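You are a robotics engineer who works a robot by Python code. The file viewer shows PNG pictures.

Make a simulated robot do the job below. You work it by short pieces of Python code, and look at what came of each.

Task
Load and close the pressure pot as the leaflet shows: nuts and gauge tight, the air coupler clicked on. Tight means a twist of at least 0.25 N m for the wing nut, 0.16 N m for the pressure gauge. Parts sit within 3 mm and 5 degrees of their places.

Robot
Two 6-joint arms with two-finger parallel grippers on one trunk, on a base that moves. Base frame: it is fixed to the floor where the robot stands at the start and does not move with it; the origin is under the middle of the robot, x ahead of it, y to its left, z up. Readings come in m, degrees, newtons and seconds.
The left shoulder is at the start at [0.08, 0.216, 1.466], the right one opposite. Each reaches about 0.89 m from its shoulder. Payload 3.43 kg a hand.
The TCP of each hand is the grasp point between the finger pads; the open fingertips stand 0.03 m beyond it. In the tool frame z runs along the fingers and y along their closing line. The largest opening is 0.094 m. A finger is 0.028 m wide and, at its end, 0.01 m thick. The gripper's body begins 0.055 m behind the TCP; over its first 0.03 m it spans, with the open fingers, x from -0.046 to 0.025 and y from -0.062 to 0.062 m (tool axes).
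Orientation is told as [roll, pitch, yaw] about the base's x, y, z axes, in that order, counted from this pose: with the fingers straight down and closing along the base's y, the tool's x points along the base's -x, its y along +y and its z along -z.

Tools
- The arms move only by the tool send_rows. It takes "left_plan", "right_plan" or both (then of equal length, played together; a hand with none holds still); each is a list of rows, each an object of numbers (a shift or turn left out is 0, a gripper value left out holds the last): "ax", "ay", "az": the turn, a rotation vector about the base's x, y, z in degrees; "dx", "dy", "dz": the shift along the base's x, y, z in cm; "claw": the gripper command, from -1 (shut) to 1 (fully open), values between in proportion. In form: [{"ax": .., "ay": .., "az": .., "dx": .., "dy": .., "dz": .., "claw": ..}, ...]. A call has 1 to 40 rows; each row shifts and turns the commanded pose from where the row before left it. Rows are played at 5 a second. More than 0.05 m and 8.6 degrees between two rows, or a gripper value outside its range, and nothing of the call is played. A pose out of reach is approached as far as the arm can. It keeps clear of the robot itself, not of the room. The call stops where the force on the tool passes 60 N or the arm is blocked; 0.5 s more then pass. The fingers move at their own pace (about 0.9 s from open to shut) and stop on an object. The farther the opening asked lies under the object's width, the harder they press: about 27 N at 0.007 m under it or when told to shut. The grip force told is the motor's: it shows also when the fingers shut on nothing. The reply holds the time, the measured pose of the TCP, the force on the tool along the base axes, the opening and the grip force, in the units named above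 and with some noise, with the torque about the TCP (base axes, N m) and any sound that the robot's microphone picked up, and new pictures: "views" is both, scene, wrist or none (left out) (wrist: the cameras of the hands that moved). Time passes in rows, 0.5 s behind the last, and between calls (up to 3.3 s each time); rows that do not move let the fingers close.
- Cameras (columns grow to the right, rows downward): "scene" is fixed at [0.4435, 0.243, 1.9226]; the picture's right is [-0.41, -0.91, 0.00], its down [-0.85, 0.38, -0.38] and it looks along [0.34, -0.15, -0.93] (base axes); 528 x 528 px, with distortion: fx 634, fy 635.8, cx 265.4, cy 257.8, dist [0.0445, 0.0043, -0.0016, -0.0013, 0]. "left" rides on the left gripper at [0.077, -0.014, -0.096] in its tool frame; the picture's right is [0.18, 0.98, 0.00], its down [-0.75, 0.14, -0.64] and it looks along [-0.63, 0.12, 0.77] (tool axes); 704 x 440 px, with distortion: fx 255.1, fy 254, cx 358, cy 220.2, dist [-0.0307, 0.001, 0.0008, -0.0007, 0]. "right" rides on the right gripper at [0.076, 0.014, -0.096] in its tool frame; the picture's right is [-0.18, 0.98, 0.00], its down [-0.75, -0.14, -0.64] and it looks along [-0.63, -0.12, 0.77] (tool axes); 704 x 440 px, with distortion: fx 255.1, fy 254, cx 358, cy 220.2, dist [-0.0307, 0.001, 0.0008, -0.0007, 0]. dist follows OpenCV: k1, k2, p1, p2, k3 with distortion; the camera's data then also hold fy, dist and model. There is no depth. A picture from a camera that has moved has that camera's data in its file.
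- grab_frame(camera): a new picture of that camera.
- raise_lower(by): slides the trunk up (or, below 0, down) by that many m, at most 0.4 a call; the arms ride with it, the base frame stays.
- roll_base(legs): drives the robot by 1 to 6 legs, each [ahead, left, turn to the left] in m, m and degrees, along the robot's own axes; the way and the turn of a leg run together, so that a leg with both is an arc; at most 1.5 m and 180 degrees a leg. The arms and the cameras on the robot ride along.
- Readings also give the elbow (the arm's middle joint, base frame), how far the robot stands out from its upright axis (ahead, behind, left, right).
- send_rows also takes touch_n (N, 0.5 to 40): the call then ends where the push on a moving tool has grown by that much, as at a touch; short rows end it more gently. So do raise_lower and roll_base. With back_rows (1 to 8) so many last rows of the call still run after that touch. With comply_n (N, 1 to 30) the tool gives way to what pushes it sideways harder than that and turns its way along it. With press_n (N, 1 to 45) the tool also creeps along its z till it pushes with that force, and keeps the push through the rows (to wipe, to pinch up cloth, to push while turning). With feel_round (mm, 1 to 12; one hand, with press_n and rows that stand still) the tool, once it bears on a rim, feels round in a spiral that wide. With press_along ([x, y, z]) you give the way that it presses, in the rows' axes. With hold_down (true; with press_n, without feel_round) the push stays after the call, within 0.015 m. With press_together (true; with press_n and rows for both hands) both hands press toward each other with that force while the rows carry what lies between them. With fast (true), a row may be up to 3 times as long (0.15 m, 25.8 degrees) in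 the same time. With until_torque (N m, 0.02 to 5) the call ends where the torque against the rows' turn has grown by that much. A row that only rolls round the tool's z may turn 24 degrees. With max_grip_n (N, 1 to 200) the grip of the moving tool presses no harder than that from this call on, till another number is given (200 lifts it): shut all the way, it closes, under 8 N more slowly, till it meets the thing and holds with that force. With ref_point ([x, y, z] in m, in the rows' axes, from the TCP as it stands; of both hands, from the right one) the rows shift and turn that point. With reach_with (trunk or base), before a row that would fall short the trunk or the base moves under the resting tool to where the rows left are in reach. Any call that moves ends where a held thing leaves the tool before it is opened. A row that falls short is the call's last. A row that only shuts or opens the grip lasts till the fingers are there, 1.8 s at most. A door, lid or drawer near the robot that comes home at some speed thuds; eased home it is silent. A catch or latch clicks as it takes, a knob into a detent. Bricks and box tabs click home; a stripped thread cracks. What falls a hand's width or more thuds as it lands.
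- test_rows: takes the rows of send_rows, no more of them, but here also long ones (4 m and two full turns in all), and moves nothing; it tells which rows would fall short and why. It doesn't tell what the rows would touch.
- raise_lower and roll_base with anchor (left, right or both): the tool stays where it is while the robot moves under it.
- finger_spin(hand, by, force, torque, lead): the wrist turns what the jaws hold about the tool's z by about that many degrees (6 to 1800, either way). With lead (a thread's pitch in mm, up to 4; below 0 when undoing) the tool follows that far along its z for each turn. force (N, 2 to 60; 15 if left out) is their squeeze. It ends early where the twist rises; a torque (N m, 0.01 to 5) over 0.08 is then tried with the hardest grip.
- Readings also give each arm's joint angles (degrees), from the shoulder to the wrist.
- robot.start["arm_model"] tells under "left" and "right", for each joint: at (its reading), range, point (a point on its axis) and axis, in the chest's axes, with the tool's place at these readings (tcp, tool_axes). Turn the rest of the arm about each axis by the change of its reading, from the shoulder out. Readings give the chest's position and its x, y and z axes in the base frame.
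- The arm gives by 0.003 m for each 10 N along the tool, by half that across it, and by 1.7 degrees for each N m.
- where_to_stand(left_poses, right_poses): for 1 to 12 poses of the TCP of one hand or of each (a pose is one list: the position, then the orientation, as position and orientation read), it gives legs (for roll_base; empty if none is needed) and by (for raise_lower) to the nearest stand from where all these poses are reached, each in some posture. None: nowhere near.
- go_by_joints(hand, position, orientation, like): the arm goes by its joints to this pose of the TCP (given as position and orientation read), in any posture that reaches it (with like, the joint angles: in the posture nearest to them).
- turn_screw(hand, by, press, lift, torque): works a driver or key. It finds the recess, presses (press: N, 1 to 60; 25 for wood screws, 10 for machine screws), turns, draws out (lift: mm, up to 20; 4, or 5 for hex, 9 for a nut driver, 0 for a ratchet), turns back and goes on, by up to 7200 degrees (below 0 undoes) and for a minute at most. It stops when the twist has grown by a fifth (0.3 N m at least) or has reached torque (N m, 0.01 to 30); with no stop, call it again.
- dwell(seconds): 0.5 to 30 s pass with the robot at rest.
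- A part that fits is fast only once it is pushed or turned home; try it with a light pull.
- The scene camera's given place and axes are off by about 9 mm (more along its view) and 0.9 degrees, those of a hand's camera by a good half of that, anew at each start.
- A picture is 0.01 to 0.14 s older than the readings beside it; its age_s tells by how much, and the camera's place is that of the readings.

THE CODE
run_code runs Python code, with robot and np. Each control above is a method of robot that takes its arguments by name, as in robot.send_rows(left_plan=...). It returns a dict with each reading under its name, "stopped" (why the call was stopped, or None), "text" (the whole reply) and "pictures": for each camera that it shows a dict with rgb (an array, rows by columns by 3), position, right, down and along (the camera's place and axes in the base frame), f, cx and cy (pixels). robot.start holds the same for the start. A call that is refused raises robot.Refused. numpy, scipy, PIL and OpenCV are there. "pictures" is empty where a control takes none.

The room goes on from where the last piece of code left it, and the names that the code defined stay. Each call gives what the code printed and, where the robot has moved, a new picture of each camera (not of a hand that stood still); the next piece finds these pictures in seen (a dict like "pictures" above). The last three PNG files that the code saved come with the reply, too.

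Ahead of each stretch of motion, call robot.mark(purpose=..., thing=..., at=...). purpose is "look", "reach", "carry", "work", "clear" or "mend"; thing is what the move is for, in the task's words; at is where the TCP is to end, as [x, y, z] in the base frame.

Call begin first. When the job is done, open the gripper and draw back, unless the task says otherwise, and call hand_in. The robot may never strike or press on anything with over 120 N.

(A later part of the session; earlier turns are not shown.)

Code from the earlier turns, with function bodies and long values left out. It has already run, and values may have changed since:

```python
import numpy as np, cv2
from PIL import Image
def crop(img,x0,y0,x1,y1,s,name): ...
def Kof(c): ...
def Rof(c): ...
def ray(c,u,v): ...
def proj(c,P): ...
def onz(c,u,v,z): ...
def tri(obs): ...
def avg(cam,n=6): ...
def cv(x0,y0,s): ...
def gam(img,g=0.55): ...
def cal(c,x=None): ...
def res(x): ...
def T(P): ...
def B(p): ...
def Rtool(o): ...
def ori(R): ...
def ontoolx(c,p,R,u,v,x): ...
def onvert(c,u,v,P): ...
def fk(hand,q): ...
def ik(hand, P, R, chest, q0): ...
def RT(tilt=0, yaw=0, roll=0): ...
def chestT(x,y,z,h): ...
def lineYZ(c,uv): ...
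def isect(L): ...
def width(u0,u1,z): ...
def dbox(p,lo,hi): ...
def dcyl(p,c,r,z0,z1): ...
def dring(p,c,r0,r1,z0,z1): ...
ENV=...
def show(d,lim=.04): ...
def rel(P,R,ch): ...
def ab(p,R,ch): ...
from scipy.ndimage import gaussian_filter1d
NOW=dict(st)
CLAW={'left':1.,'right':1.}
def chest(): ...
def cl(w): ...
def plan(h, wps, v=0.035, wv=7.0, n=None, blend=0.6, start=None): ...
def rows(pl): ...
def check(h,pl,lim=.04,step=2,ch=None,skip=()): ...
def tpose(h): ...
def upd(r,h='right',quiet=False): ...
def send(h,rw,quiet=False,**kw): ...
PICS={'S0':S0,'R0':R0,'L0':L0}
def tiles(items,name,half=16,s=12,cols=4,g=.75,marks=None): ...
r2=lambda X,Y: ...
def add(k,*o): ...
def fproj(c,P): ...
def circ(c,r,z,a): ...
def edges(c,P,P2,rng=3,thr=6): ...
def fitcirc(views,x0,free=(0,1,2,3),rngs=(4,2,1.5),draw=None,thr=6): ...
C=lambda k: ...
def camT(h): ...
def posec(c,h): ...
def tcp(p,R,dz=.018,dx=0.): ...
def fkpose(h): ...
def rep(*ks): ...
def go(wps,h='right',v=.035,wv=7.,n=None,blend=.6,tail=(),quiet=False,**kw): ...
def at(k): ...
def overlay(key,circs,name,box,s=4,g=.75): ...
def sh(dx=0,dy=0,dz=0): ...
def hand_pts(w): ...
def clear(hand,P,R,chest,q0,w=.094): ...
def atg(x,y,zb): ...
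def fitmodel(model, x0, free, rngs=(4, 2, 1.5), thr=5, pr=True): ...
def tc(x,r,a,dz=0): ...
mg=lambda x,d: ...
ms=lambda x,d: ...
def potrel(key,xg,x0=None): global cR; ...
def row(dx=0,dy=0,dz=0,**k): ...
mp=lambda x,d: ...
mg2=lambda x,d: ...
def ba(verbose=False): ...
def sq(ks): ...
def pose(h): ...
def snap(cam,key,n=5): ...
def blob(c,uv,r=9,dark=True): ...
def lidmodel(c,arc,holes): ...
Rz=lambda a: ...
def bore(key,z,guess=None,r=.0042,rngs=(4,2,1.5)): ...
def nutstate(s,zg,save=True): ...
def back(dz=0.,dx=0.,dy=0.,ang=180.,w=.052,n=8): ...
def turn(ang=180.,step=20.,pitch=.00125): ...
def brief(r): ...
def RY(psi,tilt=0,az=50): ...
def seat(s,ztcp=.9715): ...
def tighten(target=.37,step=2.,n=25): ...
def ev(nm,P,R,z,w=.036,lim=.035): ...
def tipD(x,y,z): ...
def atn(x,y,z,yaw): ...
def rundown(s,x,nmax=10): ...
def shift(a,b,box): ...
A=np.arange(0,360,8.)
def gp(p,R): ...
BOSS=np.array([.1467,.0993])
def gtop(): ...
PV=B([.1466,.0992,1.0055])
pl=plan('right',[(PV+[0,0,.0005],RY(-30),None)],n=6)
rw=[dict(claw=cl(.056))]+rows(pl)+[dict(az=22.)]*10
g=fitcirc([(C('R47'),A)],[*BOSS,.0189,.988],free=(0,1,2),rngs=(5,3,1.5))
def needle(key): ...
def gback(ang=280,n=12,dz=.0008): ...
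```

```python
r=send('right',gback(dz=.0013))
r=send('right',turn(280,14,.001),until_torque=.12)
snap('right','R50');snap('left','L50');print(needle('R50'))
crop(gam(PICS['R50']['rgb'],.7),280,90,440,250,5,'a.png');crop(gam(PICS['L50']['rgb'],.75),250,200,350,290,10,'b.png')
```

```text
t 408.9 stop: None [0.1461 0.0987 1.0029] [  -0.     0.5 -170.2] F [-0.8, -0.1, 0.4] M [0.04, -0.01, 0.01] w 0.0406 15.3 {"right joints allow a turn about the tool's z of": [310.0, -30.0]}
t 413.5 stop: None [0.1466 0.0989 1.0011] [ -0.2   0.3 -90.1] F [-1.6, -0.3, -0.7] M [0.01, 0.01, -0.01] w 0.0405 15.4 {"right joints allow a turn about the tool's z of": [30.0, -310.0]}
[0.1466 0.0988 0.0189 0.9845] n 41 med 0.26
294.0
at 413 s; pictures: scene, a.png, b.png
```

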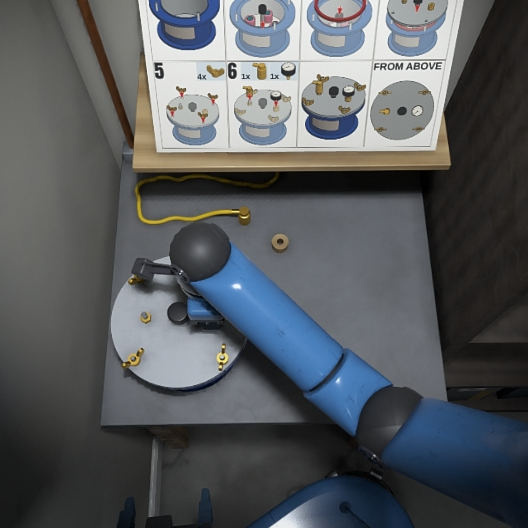

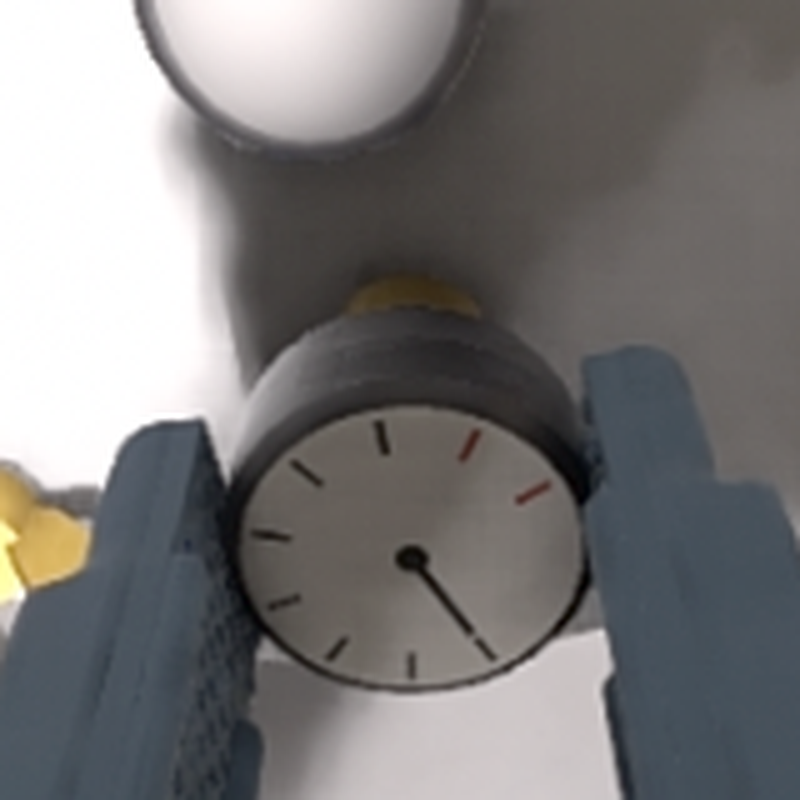

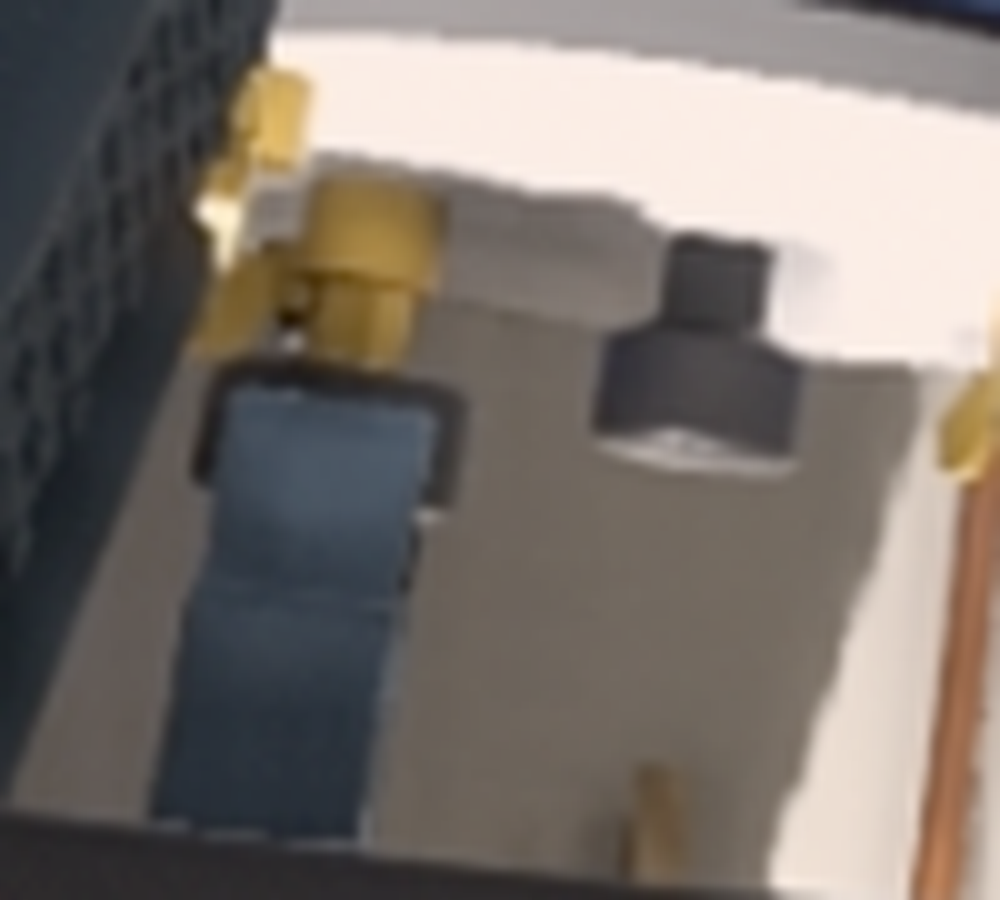

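```python
rw=gback(dz=.0006);rw[-1]=dict(claw=cl(.0355))
r=send('right',rw)
r=send('right',turn(280,10,.001),until_torque=.13)
snap('right','R51');snap('left','L51');print(needle('R51'))
crop(gam(PICS['R51']['rgb'],.7),280,90,440,250,5,'a.png');crop(gam(PICS['L51']['rgb'],.75),250,200,350,290,10,'b.png')
```

```text
t 417.5 stop: None [0.1463 0.0981 1.0036] [   0.     0.3 -170.3] F [-0.6, -1.3, 1.2] M [0.03, 0.02, -0.02] w 0.0399 15.6 {"right joints allow a turn about the tool's z of": [310.0, -30.0]}
t 420.5 stop: stopped in row 13 (right hand): the torque grew by the amount asked; the commanded pose is now the measured one [0.1457 0.0988 1.003 ] [-0.1  0.8 77.4] F [-0.8, 0.5, 0.7] M [-0.01, 0.04, -0.15] w 0.0399 15.8 {"right joints allow a turn about the tool's z of": [200.0, -140.0], 'stopped in row 13 (right hand)': 'the torque grew by the amount asked; the commanded pose is now the measured one'}
[0.1465 0.1    0.0189 0.9807] n 44 med 0.09
183.0
at 420 s; pictures: scene, right, a.png, b.png
```

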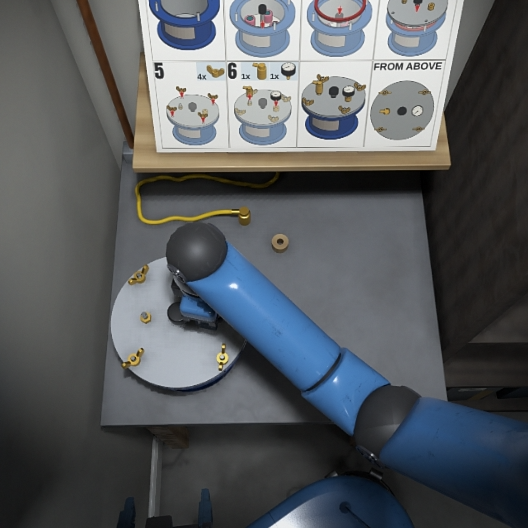

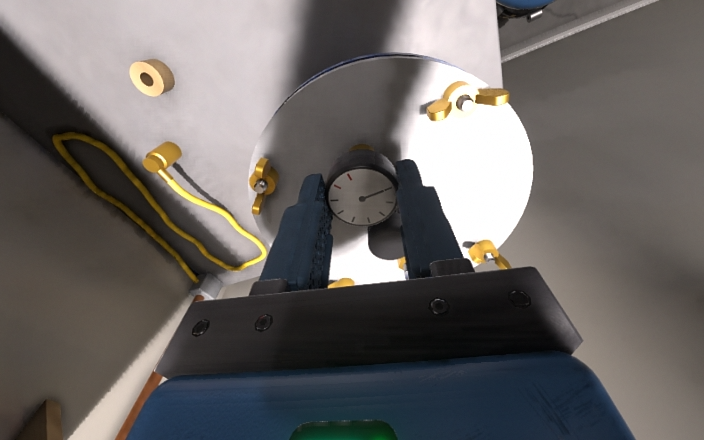

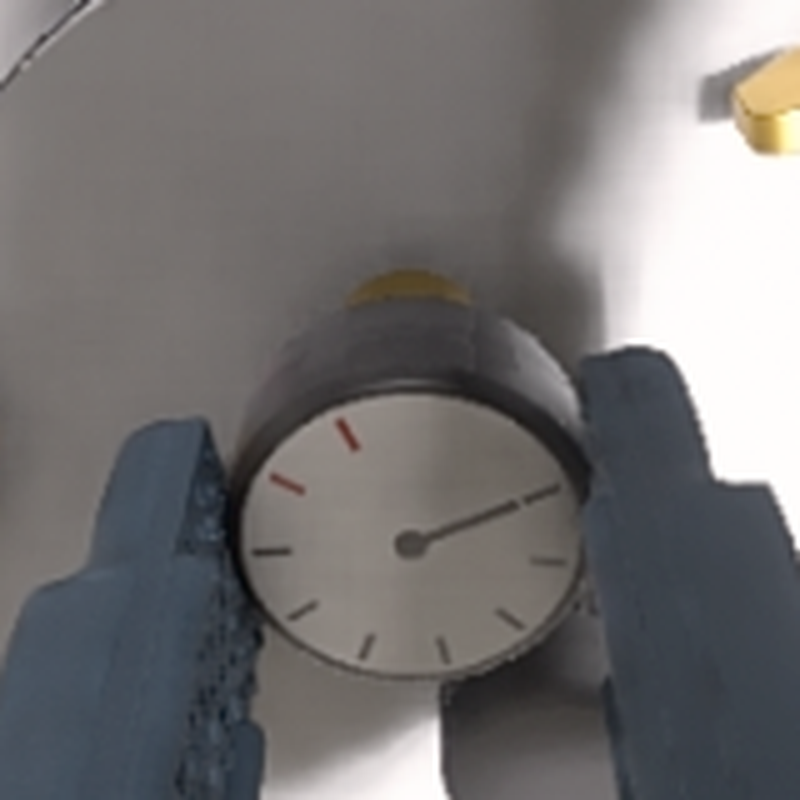

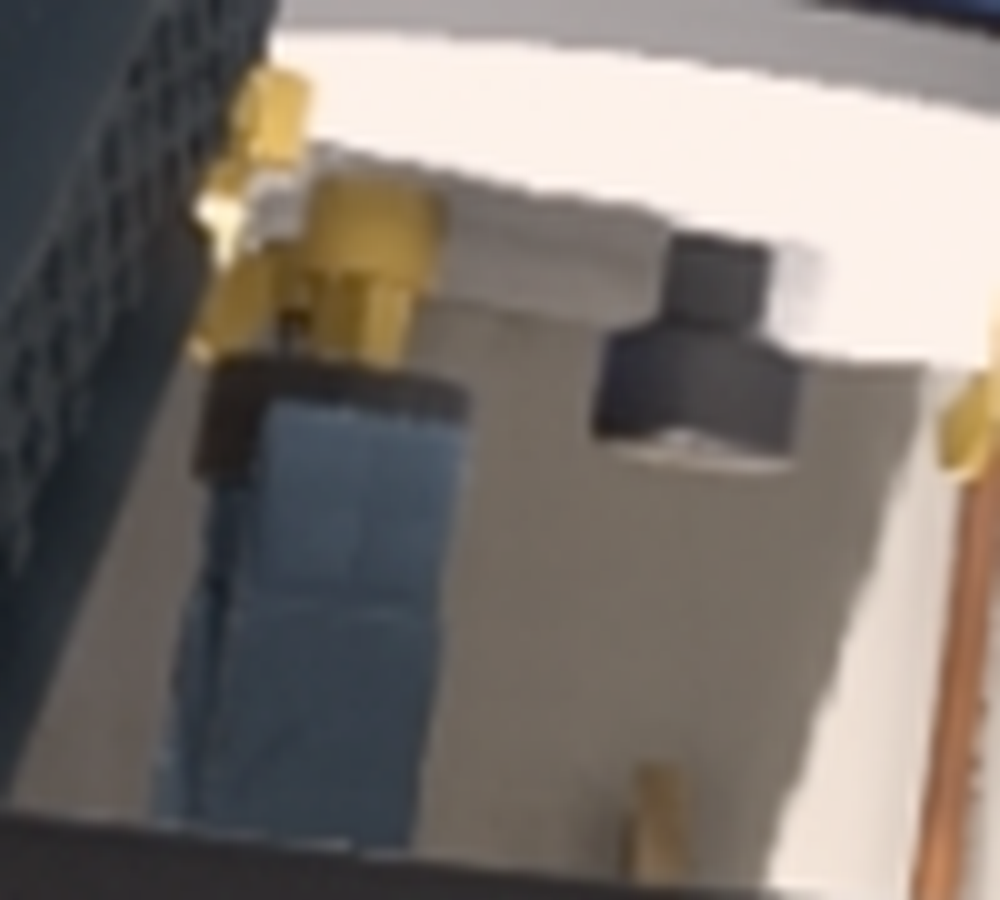

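```python
r=send('right',[dict(az=-1.5,claw=-1)]+[dict(az=-2)]*3,until_torque=.55)
snap('right','R52');print(needle('R52'))
```

```text
t 421.5 stop: None [0.1458 0.099  1.0034] [-0.1  0.7 70.6] F [-0.6, 0.5, 0.8] M [0.0, 0.0, 0.24] w 0.0399 26.6 {"right joints allow a turn about the tool's z of": [190.0, -150.0]}
[0.1468 0.1001 0.0189 0.9811] n 42 med 0.08
176.0
at 421 s; pictures: scene, right
```

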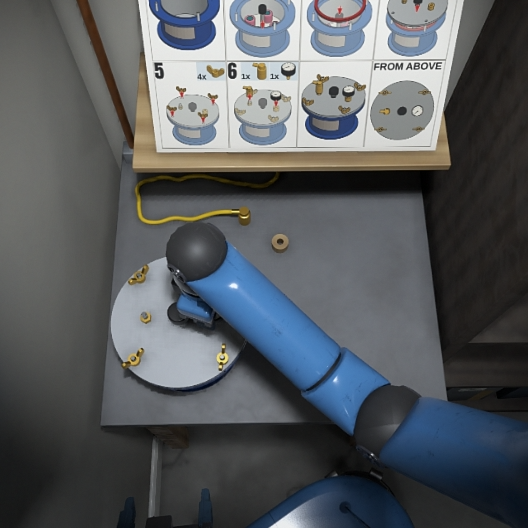

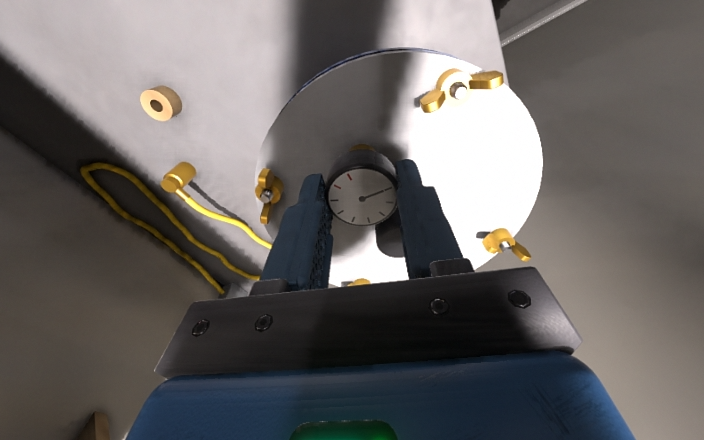

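```python
r=send('right',[dict(az=-1.2)]*2)
print(r['text'])
snap('right','R53');print(needle('R53'));snap('scene','S53')
```

```text
t 422.1 stop: None [0.1461 0.0987 1.0036] [-0.2  0.8 68.1] F [-0.6, -0.3, 0.2] M [-0.04, 0.01, 0.28] w 0.0399 26.0 {"right joints allow a turn about the tool's z of": [190.0, -150.0]}
t: 422.1
left_position: [0.4992, 0.3603, 0.9877]
left_orientation: [0.0, -38.0, -17.6]
left_ft_force: [0.0, 0.1, 0.2]
left_wrist_torque: [0.01, 0.02, 0.01]
left_grip_width: 0.0942
left_finger_force: 0.2
left_joint angles: [-13.4, -38.6, 0.0, 134.1, 9.6, -58.6, -15.7]
left_elbow: [0.0612, 0.4193, 1.1558]
right_position: [0.7499, 0.1968, 1.0048]
right_orientation: [-0.2, 0.8, 45.5]
right_ft_force: [-0.6, -0.3, 0.2]
right_wrist_torque: [-0.04, 0.01, 0.28]
right_grip_width: 0.0399
right_finger_force: 26.0
right_joint angles: [-17.8, 21.5, 0.0, 87.8, -0.4, -110.0, -18.3]
right_elbow: [0.4726, 0.0578, 1.137]
right joints allow a turn about the tool's z of: [190.0, -150.0]
trunk travel left (down, up): [-0.794, 0.046]
robot x, y, heading: [0.2169, 0.181, 9.5]
stands out: [0.584, 0.404, 0.354, 0.342]
chest position: [0.2115, 0.1799, 1.4612]
chest axes: [[0.9865, 0.1637, 0.0], [-0.1637, 0.9865, 0.0], [0.0, 0.0, 1.0]]
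[0.1472 0.0998 0.0189 0.9813] n 43 med 0.1
174.0
at 422 s; pictures: scene
```

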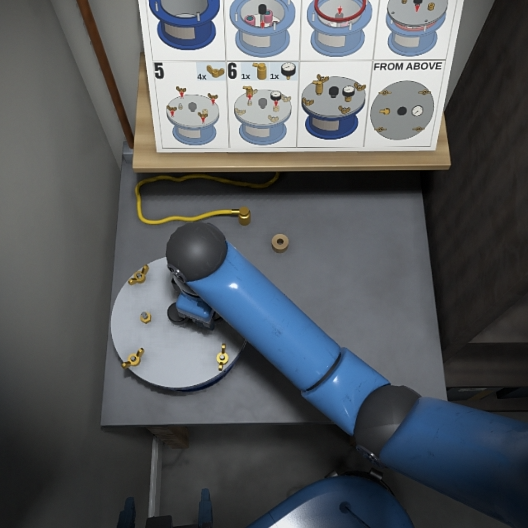

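```python
CP=np.array([.390,.0523])
def ovt(key,cs,ctr,half=30,s=8,g=.75,pts=()):
    c=C(key);u,v=fproj(c,np.array([B(ctr)]))[0];x0,y0=int(max(u-half,0)),int(max(v-half,0))
    im=cv2.resize(gam(c['rgb'],g)[y0:y0+2*half,x0:x0+2*half],None,fx=s,fy=s,interpolation=cv2.INTER_CUBIC)
    Pp=[circ(x,x[2],x[3],np.arange(0,360,20.)) for x in cs]+[np.array([B(p)]) for p in pts]
    for u,v in fproj(c,np.vstack(Pp)): cv2.circle(im,(int(round((u-x0+.5)*s-.5)),int(round((v-y0+.5)*s-.5))),1,(0,0,255),-1)
    o=np.zeros((2*half*s,2*half*s,3),np.uint8);o[:im.shape[0],:im.shape[1]]=im;return o
cs=[[*CP,.0115,.798],[*CP,.0115,.826],[*CP,.009,.836]];pts=[[CP[0],CP[1]+d,.831] for d in np.arange(.01,.045,.004)]
ims=[ovt(k,cs,[*CP,.82],pts=pts) for k in ['R41','R44','R45','R48','R52','S44']]
Image.fromarray(np.vstack([np.hstack(ims[:3]),np.hstack(ims[3:])])).save('a.png')
PL=np.array([.147,.2087]);cs=[[*PL,.0104,.934],[*PL,.005,.942],[*PL,.003,.96]]
ims=[ovt(k,cs,[*PL,.945],half=40,s=6) for k in ['R40','R47','S44']]
Image.fromarray(np.hstack(ims)).save('b.png')
print(ENV.keys())
```

```text
dict_keys(['table', 'wall', 'back', 'unit', 'shelf', 'leaf', 'pot', 'studs', 'lid', 'gauge', 'nuts', 'coupler', 'hose'])
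at 422 s; pictures: a.png, b.png
```

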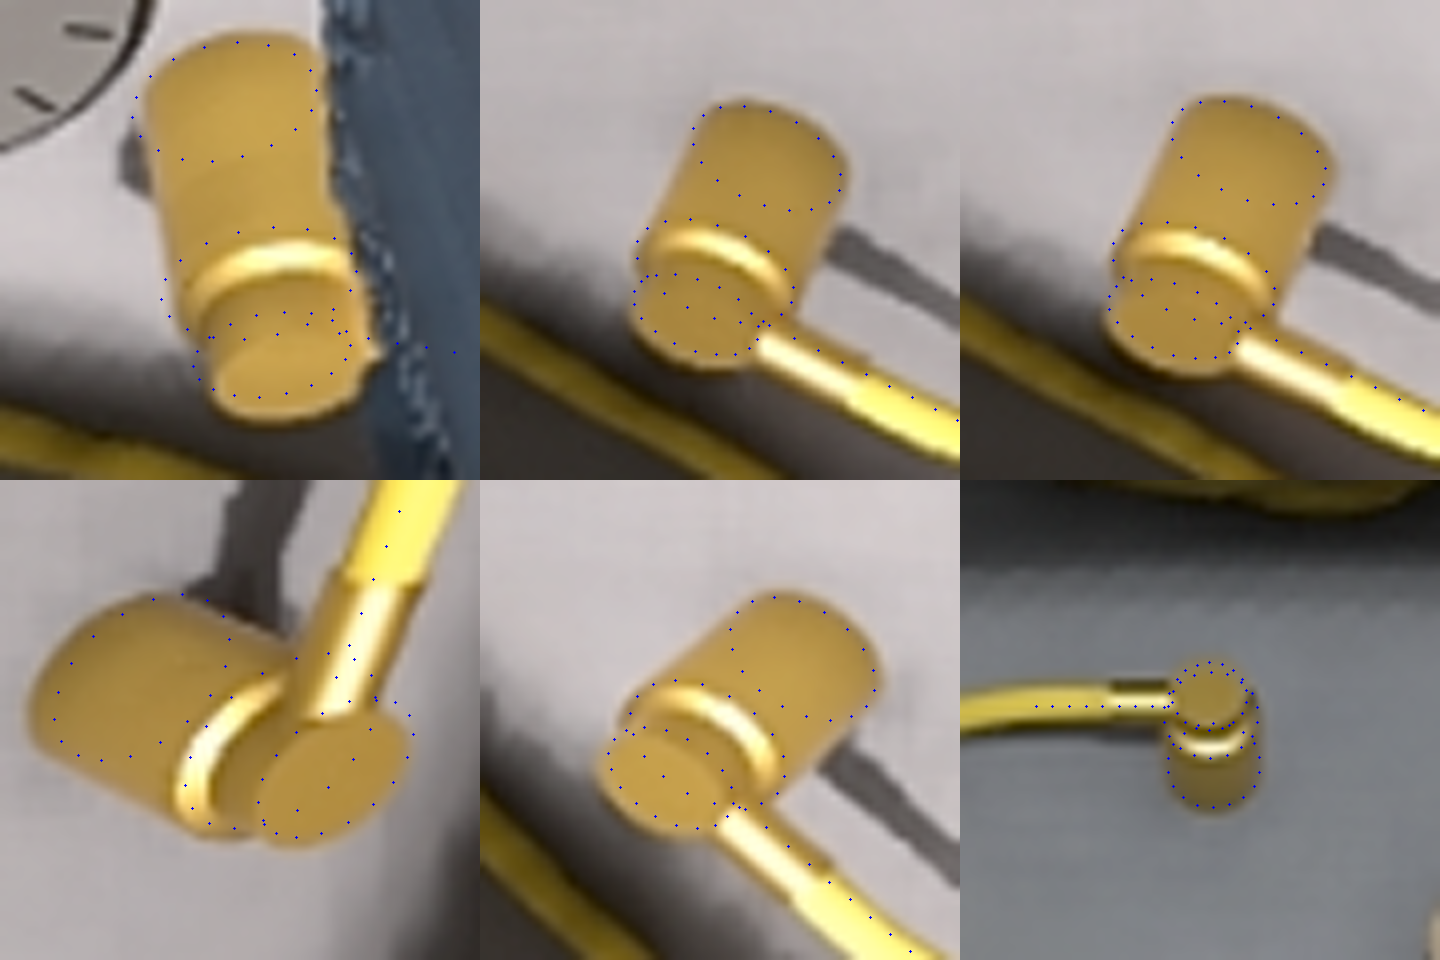

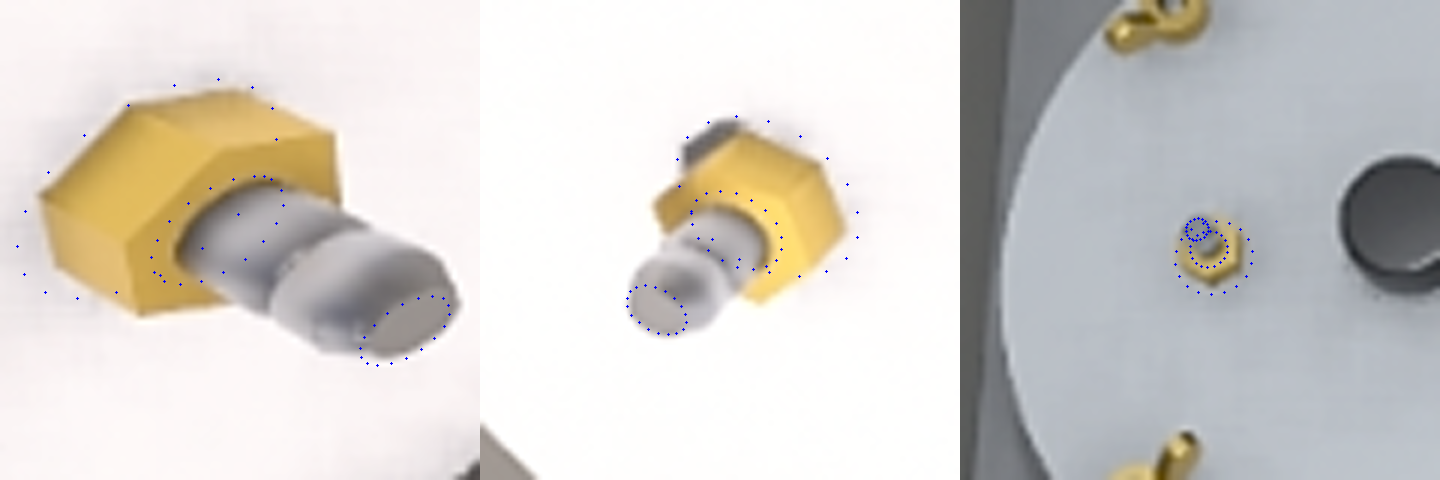

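```python
def cylsd(c,r,z0,z1):
    def f(p):
        a=np.hypot(p[:,0]-c[0],p[:,1]-c[1])-r;b=np.maximum(z0-p[:,2],p[:,2]-z1)
        return np.hypot(np.maximum(a,0),np.maximum(b,0))+np.minimum(np.maximum(a,b),0)
    return f
ENV['gauge']=cylsd(BOSS,.021,.95,.985);ENV['holder']=cylsd([.333,-.016],.016,.798,.82)
CP=np.array([.3902,.0523]);PL=np.array([.1468,.2088])
for z in (1.461,1.42,1.39):
  for yaw in (45,60,75):
    for tilt in (25,32,40):
        R_=RT(tilt,yaw);ev((yaw,tilt),tcp([*CP,.815],R_,.022,0),R_,z,.042,lim=.04)
print()
for yaw,tilt,z in ((45,32,1.461),(60,32,1.461),(60,40,1.461),(60,25,1.39)):
    R_=RT(tilt,yaw);ev((yaw,tilt),tcp([*PL,.959],R_,.022,0),R_,z,.042,lim=.05)
```

```text
(45, 25) 1.461 [  5  45   0  12  13 -33 -27] 16.1 {'shelf': 0.021, 'coupler': -0.001, 'hose': 0.007} [ 0.09 -0.14  1.23] [ 0.309 -0.022  1.029]
(45, 32) 1.461 [  6  43   0  12  22 -26 -36] 7.4 {'shelf': 0.04, 'coupler': -0.001, 'hose': 0.008} [ 0.08 -0.14  1.22] [ 0.299 -0.035  1.012]
(45, 40) 1.461 [  7  41   0  12  41 -19 -54] 2.2 {'coupler': -0.001, 'hose': 0.008, 'holder': 0.035} [ 0.08 -0.15  1.21] [ 0.285 -0.051  0.99 ]
(60, 25) 1.461 [  7  45   0  12  22 -38 -50] 24.0 {'shelf': 0.01, 'coupler': 0.005, 'hose': 0.013} [ 0.09 -0.14  1.23] [ 0.321 -0.038  1.033]
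(60, 32) 1.461 [  8  44   0  12  34 -33 -61] 17.8 {'shelf': 0.026, 'coupler': 0.005, 'hose': 0.013} [ 0.09 -0.15  1.22] [ 0.315 -0.056  1.018]
(60, 40) 1.461 [ 10  42   0  12  50 -30 -77] 15.0 {'coupler': 0.005, 'hose': 0.013, 'holder': 0.032} [ 0.09 -0.16  1.21] [ 0.305 -0.077  0.999]
(75, 25) 1.461 [  9  46   0  12  27 -43 -68] 36.0 {'shelf': -0.0, 'leaf': 0.031, 'coupler': 0.008, 'hose': 0.018} [ 0.1  -0.15  1.24] [ 0.332 -0.051  1.04 ]
(75, 32) 1.461 [ 11  45   0  12  38 -41 -78] 33.1 {'shelf': 0.012, 'coupler': 0.008, 'hose': 0.018, 'holder': 0.037} [ 0.1  -0.16  1.23] [ 0.329 -0.071  1.027]
(75, 40) 1.461 [ 13  43   0  12  51 -40 -90] 33.7 {'shelf': 0.027, 'coupler': 0.008, 'hose': 0.018, 'holder': 0.031} [ 0.1  -0.17  1.22] [ 0.322 -0.093  1.01 ]
(45, 25) 1.42 [  5  40   0  30  10 -46 -23] 0.0 {'shelf': 0.025, 'coupler': -0.001, 'hose': 0.007} [ 0.07 -0.15  1.16] [ 0.322 -0.016  1.021]
(45, 32) 1.42 [  6  33   0  39  14 -43 -27] 0.0 {'coupler': -0.001, 'hose': 0.008} [ 0.04 -0.16  1.14] [ 0.305 -0.033  1.007]
(45, 40) 1.42 [  7  29   0  44  21 -36 -33] 0.0 {'coupler': -0.001, 'hose': 0.008, 'holder': 0.035} [ 0.02 -0.18  1.12] [ 0.287 -0.051  0.989]
(60, 25) 1.42 [  7  48   0  12  21 -42 -49] 0.8 {'shelf': 0.011, 'coupler': 0.005, 'hose': 0.013} [ 0.11 -0.14  1.21] [ 0.341 -0.031  1.021]
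(60, 32) 1.42 [  9  39   0  29  27 -44 -52] 0.0 {'shelf': 0.033, 'coupler': 0.005, 'hose': 0.013} [ 0.07 -0.16  1.16] [ 0.33  -0.052  1.008]
(60, 40) 1.42 [ 10  35   0  33  37 -41 -61] 0.0 {'coupler': 0.005, 'hose': 0.013, 'holder': 0.032} [ 0.06 -0.18  1.14] [ 0.317 -0.074  0.989]
(75, 25) 1.42 [  9  49   0  12  26 -48 -67] 13.6 {'shelf': 0.001, 'leaf': 0.031, 'coupler': 0.008, 'hose': 0.018} [ 0.11 -0.15  1.21] [ 0.352 -0.044  1.027]
(75, 32) 1.42 [ 11  48   0  12  36 -45 -76] 9.8 {'shelf': 0.013, 'coupler': 0.008, 'hose': 0.018, 'holder': 0.037} [ 0.11 -0.16  1.2 ] [ 0.35  -0.066  1.013]
(75, 40) 1.42 [ 13  46   0  12  49 -44 -88] 9.5 {'shelf': 0.03, 'coupler': 0.008, 'hose': 0.018, 'holder': 0.031} [ 0.11 -0.17  1.19] [ 0.343 -0.09   0.994]
(45, 25) 1.39 [  5  35   0  44   9 -56 -21] 0.0 {'shelf': 0.027, 'coupler': -0.001, 'hose': 0.007} [ 0.05 -0.15  1.12] [ 0.322 -0.016  1.021]
(45, 32) 1.39 [  6  30   0  50  13 -51 -24] 0.0 {'coupler': -0.001, 'hose': 0.008} [ 0.03 -0.17  1.1 ] [ 0.305 -0.033  1.007]
(45, 40) 1.39 [  7  26   0  54  18 -43 -29] 0.0 {'coupler': -0.001, 'hose': 0.008, 'holder': 0.035} [ 0.01 -0.18  1.08] [ 0.287 -0.051  0.989]
(60, 25) 1.39 [  7  39   0  37  17 -57 -42] 0.0 {'shelf': 0.021, 'coupler': 0.005, 'hose': 0.013} [ 0.07 -0.16  1.13] [ 0.342 -0.031  1.021]
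(60, 32) 1.39 [  9  34   0  44  23 -53 -47] 0.0 {'shelf': 0.037, 'coupler': 0.005, 'hose': 0.013} [ 0.05 -0.17  1.11] [ 0.33  -0.052  1.008]
(60, 40) 1.39 [ 10  30   0  47  32 -48 -54] 0.0 {'coupler': 0.005, 'hose': 0.013, 'holder': 0.032} [ 0.04 -0.19  1.1 ] [ 0.317 -0.074  0.989]
(75, 25) 1.39 [  9  48   0  21  24 -55 -64] 0.0 {'shelf': 0.006, 'leaf': 0.035, 'coupler': 0.008, 'hose': 0.018} [ 0.11 -0.15  1.17] [ 0.365 -0.04   1.021]
(75, 32) 1.39 [ 11  42   0  28  32 -55 -69] 0.0 {'shelf': 0.024, 'coupler': 0.008, 'hose': 0.018, 'holder': 0.037} [ 0.09 -0.17  1.15] [ 0.359 -0.064  1.008]
(75, 40) 1.39 [ 13  40   0  30  42 -53 -77] 0.0 {'coupler': 0.008, 'hose': 0.018, 'holder': 0.031} [ 0.08 -0.18  1.13] [ 0.352 -0.089  0.989]

(45, 32) 1.461 [-28  15   0  87  -8 -71  16] 0.0 {'pot': 0.03, 'studs': 0.033, 'lid': 0.002, 'gauge': 0.031, 'nuts': 0.015} [-0.1  -0.15  1.12] [0.062 0.124 1.151]
(60, 32) 1.461 [-24  15   0  88   2 -70  -4] 0.0 {'pot': 0.031, 'studs': 0.034, 'lid': 0.005, 'gauge': 0.029, 'nuts': 0.016} [-0.09 -0.16  1.12] [0.087 0.105 1.151]
(60, 40) 1.461 [-24  10   0  90   3 -61  -5] 0.0 {'pot': 0.03, 'studs': 0.029, 'lid': 0.002, 'gauge': 0.018, 'nuts': 0.015} [-0.11 -0.18  1.11] [0.074 0.082 1.133]
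(60, 25) 1.39 [-24  21   0  93   2 -90  -3] 0.0 {'pot': 0.032, 'studs': 0.034, 'lid': 0.009, 'gauge': 0.039, 'nuts': 0.017} [-0.07 -0.13  1.07] [0.099 0.126 1.165]
at 422 s; pictures: none, as the robot has not moved
```

```python
RC=RT(27,60);PC=tcp([*CP,.8165],RC,.021,.001);print(T(PC),'low corner',T(PC+RC@[.014,0,.032]))
CLAW['right']=cl(.056)
P,R=pose('right')
wps=[(P+sh(0,0,.028),RT(3,66),.056),(B([.235,.025,1.02]),RT(17,62),.05),(B([.31,-.005,.962]),RC,.044)]
pl=plan('right',wps,v=.035,blend=.4);check('right',pl,step=1)
print(robot.test_rows(right_plan=rows(pl))['text'])
ch=chest();ch[2]=1.391
for dz in (.02,.04,.07): ev('d',B([.31,-.005,.962-dz]),RC,1.461-dz,.044,.05)
CLAW['right']=cl(.044)
pl2=plan('right',[(PC-RC@[0,0,.042],RC,.044),(PC,RC,.042)],v=.02,start=(B([.31,-.005,.892]),RC));check('right',pl2,step=1,ch=ch)
q,e,d,j=clear('left',np.array(NOW['left_position'])-[0,0,.07],Rtool(NOW['left_orientation']),ch,NOW['left_joint angles']);print(show(d,.2))
```

```text
[0.3858786  0.04481512 0.83566513] low corner [0.38690541 0.04659359 0.80079705]
0 [0.146 0.099 1.004] [ -18   22    0   88    0 -110  -18] 0.0 {'studs': 0.039, 'lid': 0.023, 'gauge': 0.007, 'nuts': 0.021}
1 [0.147 0.098 1.012] [ -18   21    0   90    0 -111  -18] 0.0 {'lid': 0.026, 'gauge': 0.007, 'nuts': 0.028}
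2 [0.154 0.093 1.028] [ -16   20    0   94    1 -111  -17] 0.0 {'lid': 0.037, 'gauge': 0.013}
3 [0.178 0.072 1.027] [ -11   18    0   97    3 -108  -20] 0.0 {'gauge': 0.011}
4 [0.205 0.05  1.024] [  -6   17    0   98    5 -104  -23] 0.0 {'gauge': 0.022}
5 [0.231 0.029 1.019] [ -1  16   0  98   8 -99 -26] 0.0 {'nuts': 0.035}
6 [0.258 0.016 1.003] [  3  16   0  94  10 -93 -30] 0.0 {'shelf': 0.033, 'nuts': 0.029}
7 [0.284 0.005 0.982] [  6  16   0  89  13 -85 -33] 0.0 {'shelf': 0.014}
8 [ 0.303 -0.002  0.967] [  8  17   0  84  15 -80 -36] 0.0 {'shelf': 0.001, 'leaf': 0.035}
9 [ 0.31  -0.005  0.962] [  9  17   0  83  16 -78 -37] 0.0 {'shelf': 0.002, 'leaf': 0.034}
every row is in reach
d 1.441 [  9  17   0  83  16 -78 -37] 0.0 {'shelf': 0.021, 'leaf': 0.049} [-0.03 -0.21  1.11] [ 0.263 -0.086  1.125]
d 1.421 [  9  17   0  83  16 -78 -37] 0.0 {'shelf': 0.027} [-0.03 -0.21  1.09] [ 0.263 -0.086  1.105]
d 1.391 [  9  17   0  83  16 -78 -37] 0.0 {'shelf': 0.033, 'holder': 0.04} [-0.03 -0.21  1.06] [ 0.263 -0.086  1.075]
0 [ 0.31  -0.005  0.892] [  9  17   0  83  16 -78 -37] 0.0 {'shelf': 0.033}
1 [ 0.314 -0.003  0.891] [  9  18   0  81  16 -78 -38] 0.0 {'shelf': 0.029, 'holder': 0.039}
2 [0.327 0.004 0.887] [  9  20   0  77  16 -76 -38] 0.0 {'shelf': 0.017, 'holder': 0.036}
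3 [0.344 0.012 0.882] [  9  24   0  71  17 -73 -39] 0.0 {'shelf': 0.002, 'leaf': 0.037, 'coupler': 0.033, 'holder': 0.038}
4 [0.361 0.021 0.877] [  9  28   0  64  17 -70 -39] 0.0 {'shelf': -0.007, 'leaf': 0.026, 'coupler': 0.022}
5 [0.375 0.029 0.869] [  9  31   0  57  17 -67 -40] 0.0 {'table': 0.038, 'shelf': -0.004, 'leaf': 0.023, 'coupler': 0.014, 'hose': 0.029}
6 [0.381 0.037 0.853] [  8  34   0  49  18 -62 -42] 0.0 {'table': 0.022, 'shelf': 0.011, 'leaf': 0.034, 'coupler': 0.009, 'hose': 0.015}
7 [0.385 0.043 0.84 ] [  8  37   0  42  18 -57 -43] 0.0 {'table': 0.009, 'shelf': 0.021, 'coupler': 0.006, 'hose': 0.011}
8 [0.386 0.045 0.836] [  8  38   0  39  19 -56 -43] 0.0 {'table': 0.005, 'shelf': 0.024, 'coupler': 0.004, 'hose': 0.012}
{'table': 0.155, 'wall': 0.106, 'pot': 0.156, 'studs': 0.191, 'lid': 0.156, 'nuts': 0.175}
at 422 s; pictures: scene
```

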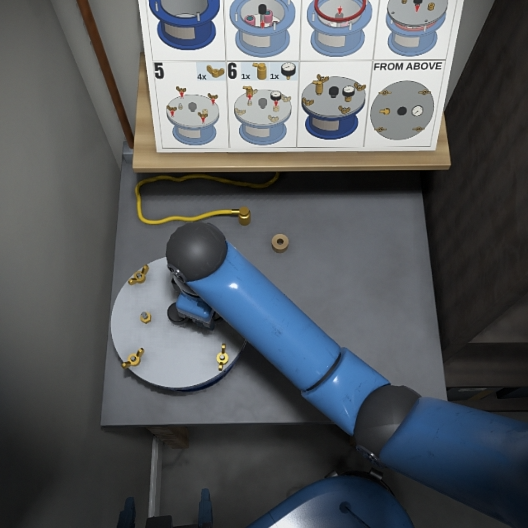

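```python
RC=RT(32,60);PC=tcp([*CP,.818],RC,.021,.001);print(T(PC),'low corner',T(PC+RC@[.014,0,.032]))
CLAW['right']=cl(.056)
P,R=pose('right')
W1=np.array([.293,-.015,.95])
wps=[(P+sh(0,0,.032),RT(3,66),.056),(B([.235,.015,1.02]),RT(20,62),.05),(B(W1),RC,.044)]
pl=plan('right',wps,v=.035,blend=.4);check('right',pl,step=1)
print(robot.test_rows(right_plan=rows(pl))['text'])
ch=chest();ch[2]=1.391
for dz in (.02,.04,.07): ev('d',B(W1-[0,0,dz]),RC,1.461-dz,.044,.05)
CLAW['right']=cl(.044)
pl2=plan('right',[(B([.335,-.005,.873]),RC,.044),(PC+sh(-.019,-.033,.02),RC,.044),(PC,RC,.042)],v=.02,start=(B(W1-[0,0,.07]),RC));check('right',pl2,step=1,ch=ch)
CLAW['right']=cl(.023)
PP=tcp([*PL,.818-.798+.968],RC,.021,.001)
pl3=plan('right',[(PC+sh(-.006,0,.02),RC,None),(B([.305,.03,.90]),RC,None),(B([.285,.04,.96]),RC,None),(B([.272,.07,1.03]),RC,None),(B([.24,.195,1.045]),RC,None),(PP+[0,0,.025],RC,None),(PP,RC,None)],v=.03,start=(PC,RC));check('right',pl3,step=1,ch=ch,skip=('coupler','hose'))
CLAW['right']=cl(.056)
```

```text
[0.38505987 0.04339704 0.83633893] low corner [0.38760224 0.04780055 0.80178252]
0 [0.146 0.099 1.004] [ -18   22    0   88    0 -110  -18] 0.0 {'studs': 0.039, 'lid': 0.023, 'gauge': 0.007, 'nuts': 0.021}
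1 [0.146 0.099 1.011] [ -18   21    0   90    0 -111  -18] 0.0 {'lid': 0.026, 'gauge': 0.008, 'nuts': 0.028}
2 [0.15  0.095 1.029] [ -17   21    0   94    1 -112  -17] 0.0 {'lid': 0.038, 'gauge': 0.015}
3 [0.168 0.078 1.032] [ -13   18    0   97    3 -109  -19] 0.0 {'gauge': 0.015}
4 [0.191 0.056 1.028] [  -8   16    0   99    5 -105  -22] 0.0 {'gauge': 0.016}
5 [0.214 0.035 1.024] [  -3   15    0  100    7 -101  -25] 0.0 {'gauge': 0.036}
6 [0.235 0.016 1.016] [  1  13   0 100  10 -96 -28] 0.0 {'nuts': 0.036}
7 [0.255 0.005 0.996] [  5  12   0  97  13 -89 -32] 0.0 {'shelf': 0.039, 'nuts': 0.032}
8 [ 0.274 -0.005  0.973] [  8  12   0  92  16 -81 -36] 0.0 {'shelf': 0.03}
9 [ 0.288 -0.013  0.956] [ 10  12   0  88  19 -75 -39] 0.0 {'shelf': 0.025}
10 [ 0.293 -0.015  0.95 ] [ 11  12   0  86  20 -73 -40] 0.0 {'shelf': 0.027}
every row is in reach
d 1.441 [ 11  12   0  86  20 -73 -40] 0.0 {'shelf': 0.043} [-0.06 -0.22  1.09] [ 0.239 -0.109  1.104]
d 1.421 [ 11  12   0  86  20 -73 -40] 0.0 {} [-0.06 -0.22  1.07] [ 0.239 -0.109  1.084]
d 1.391 [ 11  12   0  86  20 -73 -40] 0.0 {'holder': 0.029} [-0.06 -0.22  1.04] [ 0.239 -0.109  1.054]
0 [ 0.293 -0.015  0.88 ] [ 11  12   0  86  20 -73 -40] 0.0 {'holder': 0.029}
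1 [ 0.297 -0.014  0.879] [ 11  13   0  85  20 -73 -40] 0.0 {'holder': 0.028}
2 [ 0.31  -0.011  0.877] [ 11  15   0  82  21 -72 -41] 0.0 {'holder': 0.026}
3 [ 0.327 -0.007  0.874] [ 11  18   0  77  21 -70 -42] 0.0 {'shelf': 0.033, 'holder': 0.023}
4 [ 0.343 -0.001  0.868] [ 11  21   0  72  21 -68 -43] 0.0 {'table': 0.038, 'shelf': 0.023, 'coupler': 0.036, 'holder': 0.024}
5 [0.357 0.007 0.861] [ 11  24   0  66  22 -65 -44] 0.0 {'table': 0.03, 'shelf': 0.02, 'coupler': 0.025, 'holder': 0.024}
6 [0.369 0.017 0.853] [ 11  27   0  59  22 -62 -45] 0.0 {'table': 0.022, 'shelf': 0.023, 'coupler': 0.016, 'hose': 0.035, 'holder': 0.03}
7 [0.377 0.03  0.845] [ 10  30   0  52  22 -58 -45] 0.0 {'table': 0.014, 'shelf': 0.029, 'coupler': 0.009, 'hose': 0.02, 'holder': 0.038}
8 [0.383 0.04  0.838] [  9  33   0  46  23 -55 -46] 0.0 {'table': 0.008, 'shelf': 0.034, 'coupler': 0.007, 'hose': 0.012}
9 [0.385 0.043 0.836] [  9  34   0  44  23 -54 -46] 0.0 {'table': 0.006, 'shelf': 0.035, 'coupler': 0.005, 'hose': 0.011}
0 [0.385 0.043 0.836] [  9  34   0  44  23 -54 -46] 0.0 {'table': 0.006, 'shelf': 0.035}
1 [0.382 0.043 0.843] [  9  33   0  47  22 -56 -45] 0.0 {'table': 0.012, 'shelf': 0.03}
2 [0.37  0.041 0.859] [  8  29   0  57  21 -61 -42] 0.0 {'table': 0.029, 'shelf': 0.017}
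3 [0.346 0.037 0.876] [  7  24   0  68  20 -66 -39] 0.0 {'shelf': 0.016}
4 [0.322 0.033 0.891] [  7  20   0  78  19 -71 -37] 0.0 {'shelf': 0.031}
5 [0.303 0.033 0.911] [  6  17   0  85  18 -75 -34] 0.0 {'nuts': 0.035}
6 [0.293 0.036 0.938] [  5  16   0  91  17 -80 -32] 0.0 {'shelf': 0.037}
7 [0.285 0.043 0.965] [  4  17   0  95  16 -84 -29] 0.0 {'shelf': 0.025, 'nuts': 0.032}
8 [0.279 0.054 0.992] [  2  18   0  98  15 -88 -27] 0.0 {'shelf': 0.023, 'nuts': 0.028}
9 [0.274 0.067 1.017] [  0  20   0 101  14 -91 -24] 0.0 {'shelf': 0.021, 'nuts': 0.036}
10 [0.268 0.088 1.031] [ -2  21   0 101  13 -93 -21] 0.0 {'shelf': 0.027}
11 [0.26  0.115 1.035] [ -6  23   0  99  12 -92 -19] 0.0 {'shelf': 0.035}
12 [0.253 0.144 1.039] [ -9  25   0  96  10 -91 -16] 0.0 {}
13 [0.245 0.171 1.042] [-12  27   0  93   8 -90 -14] 0.0 {}
14 [0.231 0.191 1.043] [-15  28   0  92   7 -89 -11] 0.0 {}
15 [0.205 0.197 1.04 ] [-17  26   0  95   6 -90  -9] 0.0 {}
16 [0.176 0.198 1.036] [-20  23   0  99   4 -90  -6] 0.0 {}
17 [0.151 0.199 1.028] [-23  21   0 101   3 -90  -4] 0.0 {'lid': 0.037}
18 [0.143 0.2   1.013] [-24  19   0 101   2 -88  -4] 0.0 {'lid': 0.023, 'nuts': 0.039}
19 [0.142 0.2   1.006] [-24  19   0 100   2 -87  -3] 0.0 {'lid': 0.017, 'nuts': 0.034}
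at 422 s; pictures: scene
```

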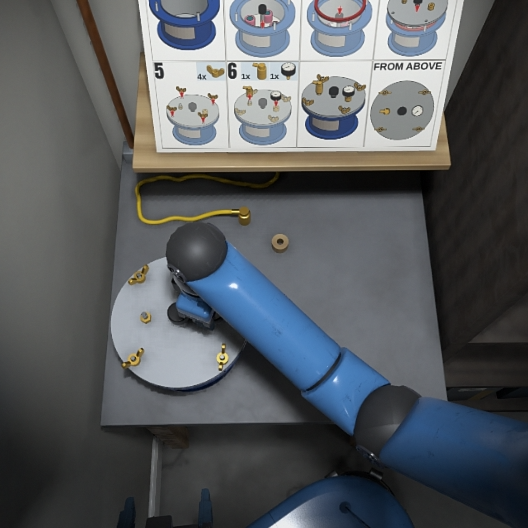

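```python
robot.mark(purpose='clear',thing='pressure gauge',at=[float(v) for v in pl[0][2]])
r=send('right',[dict(claw=cl(.056))])
robot.mark(purpose='reach',thing='air coupler',at=[float(v) for v in PC])
r=send('right',rows(pl))
if not r['stopped']:
    r=upd(robot.raise_lower(by=-.07));print(chest())
snap('right','R54');snap('left','L54');snap('scene','S54')
cs=[[*CP,.0113,.798],[*CP,.0113,.826],[*CP,.009,.838]];pts=[[CP[0],CP[1]+d,.834] for d in np.arange(.01,.045,.004)]
Image.fromarray(ovt('R54',cs,[*CP,.82],half=55,s=8,pts=pts)).save('a.png')
crop(gam(PICS['S54']['rgb'],.8),100,245,260,400,5,'b.png')
```

```text
t 422.8 stop: None [0.1464 0.0986 1.003 ] [-0.1  0.8 67.5] F [0.8, 0.3, 0.5] M [-0.01, -0.03, -0.02] w 0.056 0.0 {'left_mean force': [0.04, 0.32, -0.06], 'right_mean force': [-0.28, -0.45, 0.47], "right joints allow a turn about the tool's z of": [190.0, -150.0]}
t 425.2 stop: None [ 0.2932 -0.0156  0.9496] [  0.2 -32.   59.7] F [0.7, -0.6, 0.0] M [0.0, 0.04, -0.02] w 0.0449 0.1 {"right joints allow a turn about the tool's z of": [210.0, -130.0]}
t 426.6 stop: None [ 0.2935 -0.0157  0.8792] [  0.1 -32.   59.8] F [0.1, -0.6, 0.1] M [-0.01, 0.01, 0.01] w 0.0449 0.1 {}
[0.2113     0.1804     1.3904     9.42181852]
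at 427 s; pictures: scene, right, left, a.png, b.png
```

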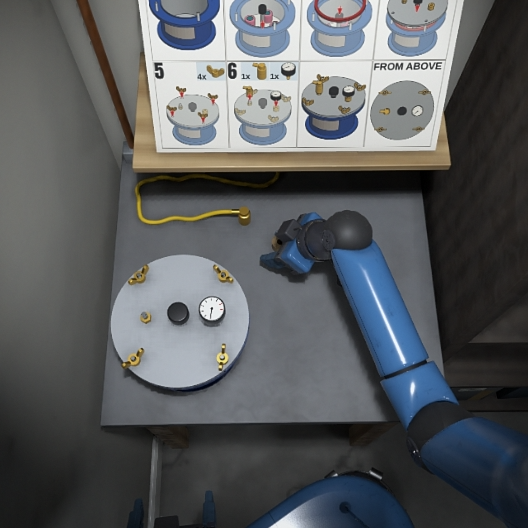

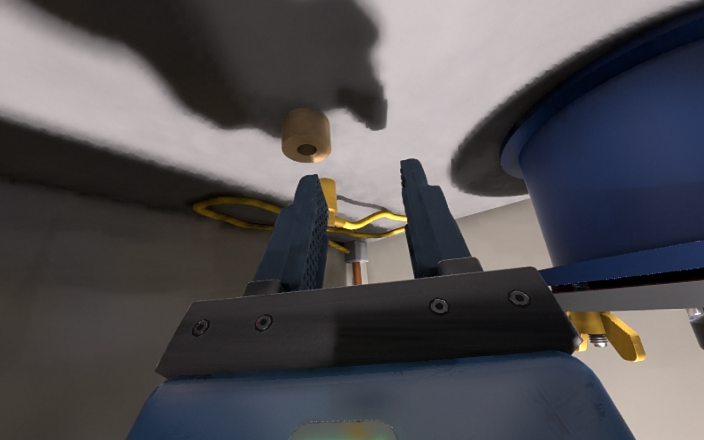

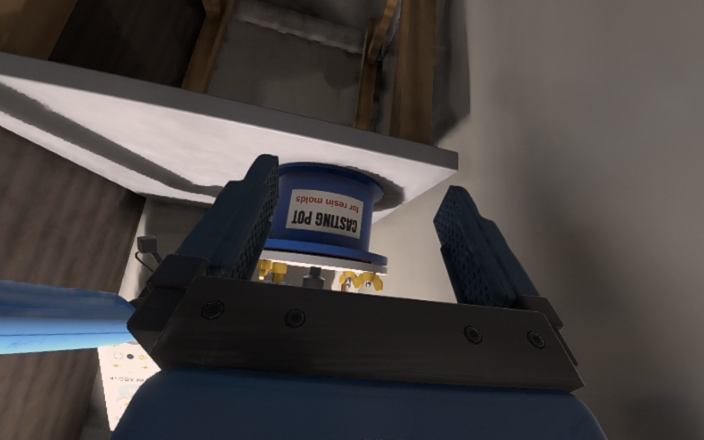

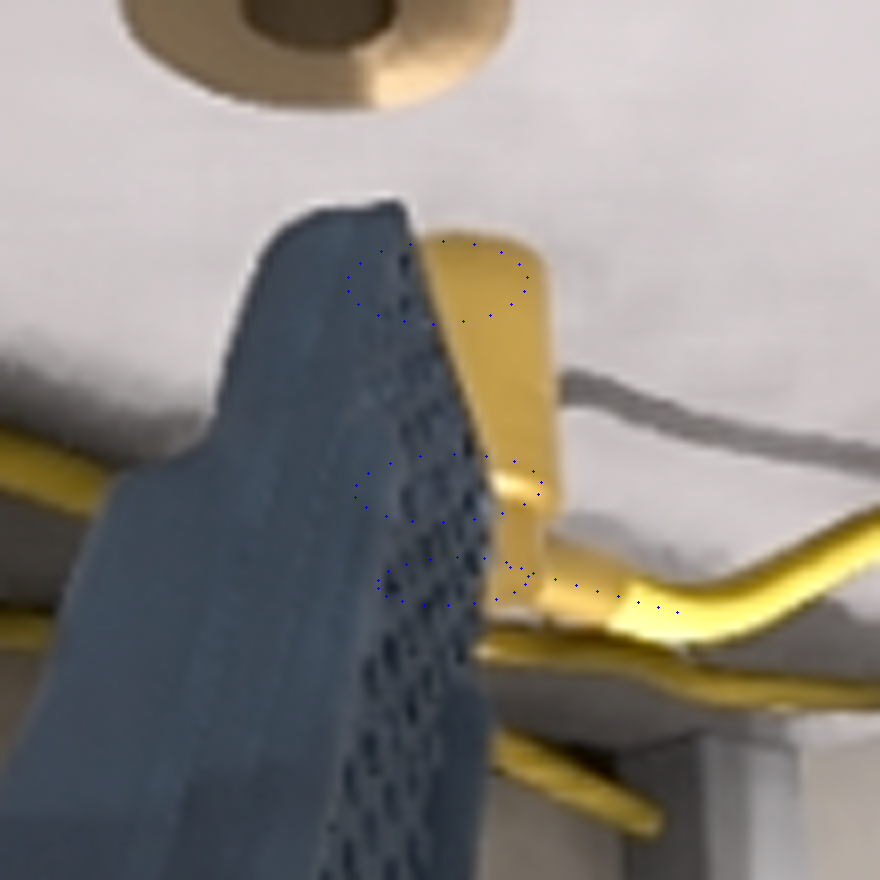

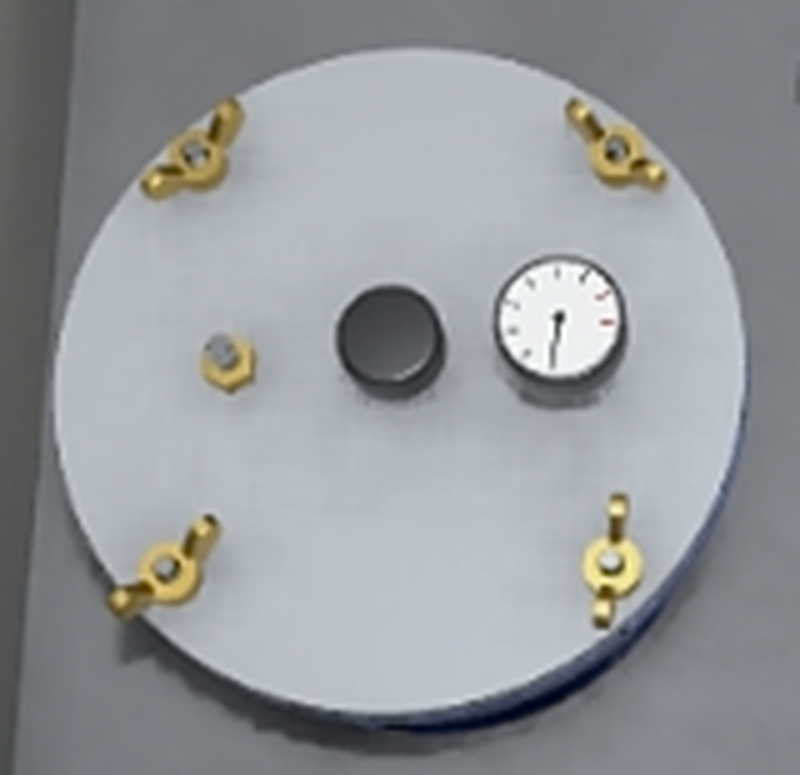

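```python
CP=np.array([.3893,.0527]);PC=tcp([*CP,.818],RC,.021,.001)
r=go([(B([.335,-.005,.873]),RC,.044),(PC+sh(-.017,-.029,.018),RC,.044)],v=.022)
snap('right','R55')
cs=[[*CP,.0115,.798],[*CP,.0115,.826],[*CP,.009,.838]];pts=[[CP[0],CP[1]+d,.834] for d in np.arange(.01,.045,.004)]
Image.fromarray(ovt('R55',cs,[*CP,.82],half=60,s=8,pts=pts)).save('a.png')
```

```text
t 428.3 stop: None [0.3658 0.0165 0.8545] [  0.2 -31.9  59.8] F [0.2, -1.2, 0.2] M [-0.01, -0.02, 0.02] w 0.0449 0.0 {"right joints allow a turn about the tool's z of": [210.0, -120.0]}
at 428 s; pictures: scene, right, a.png
```

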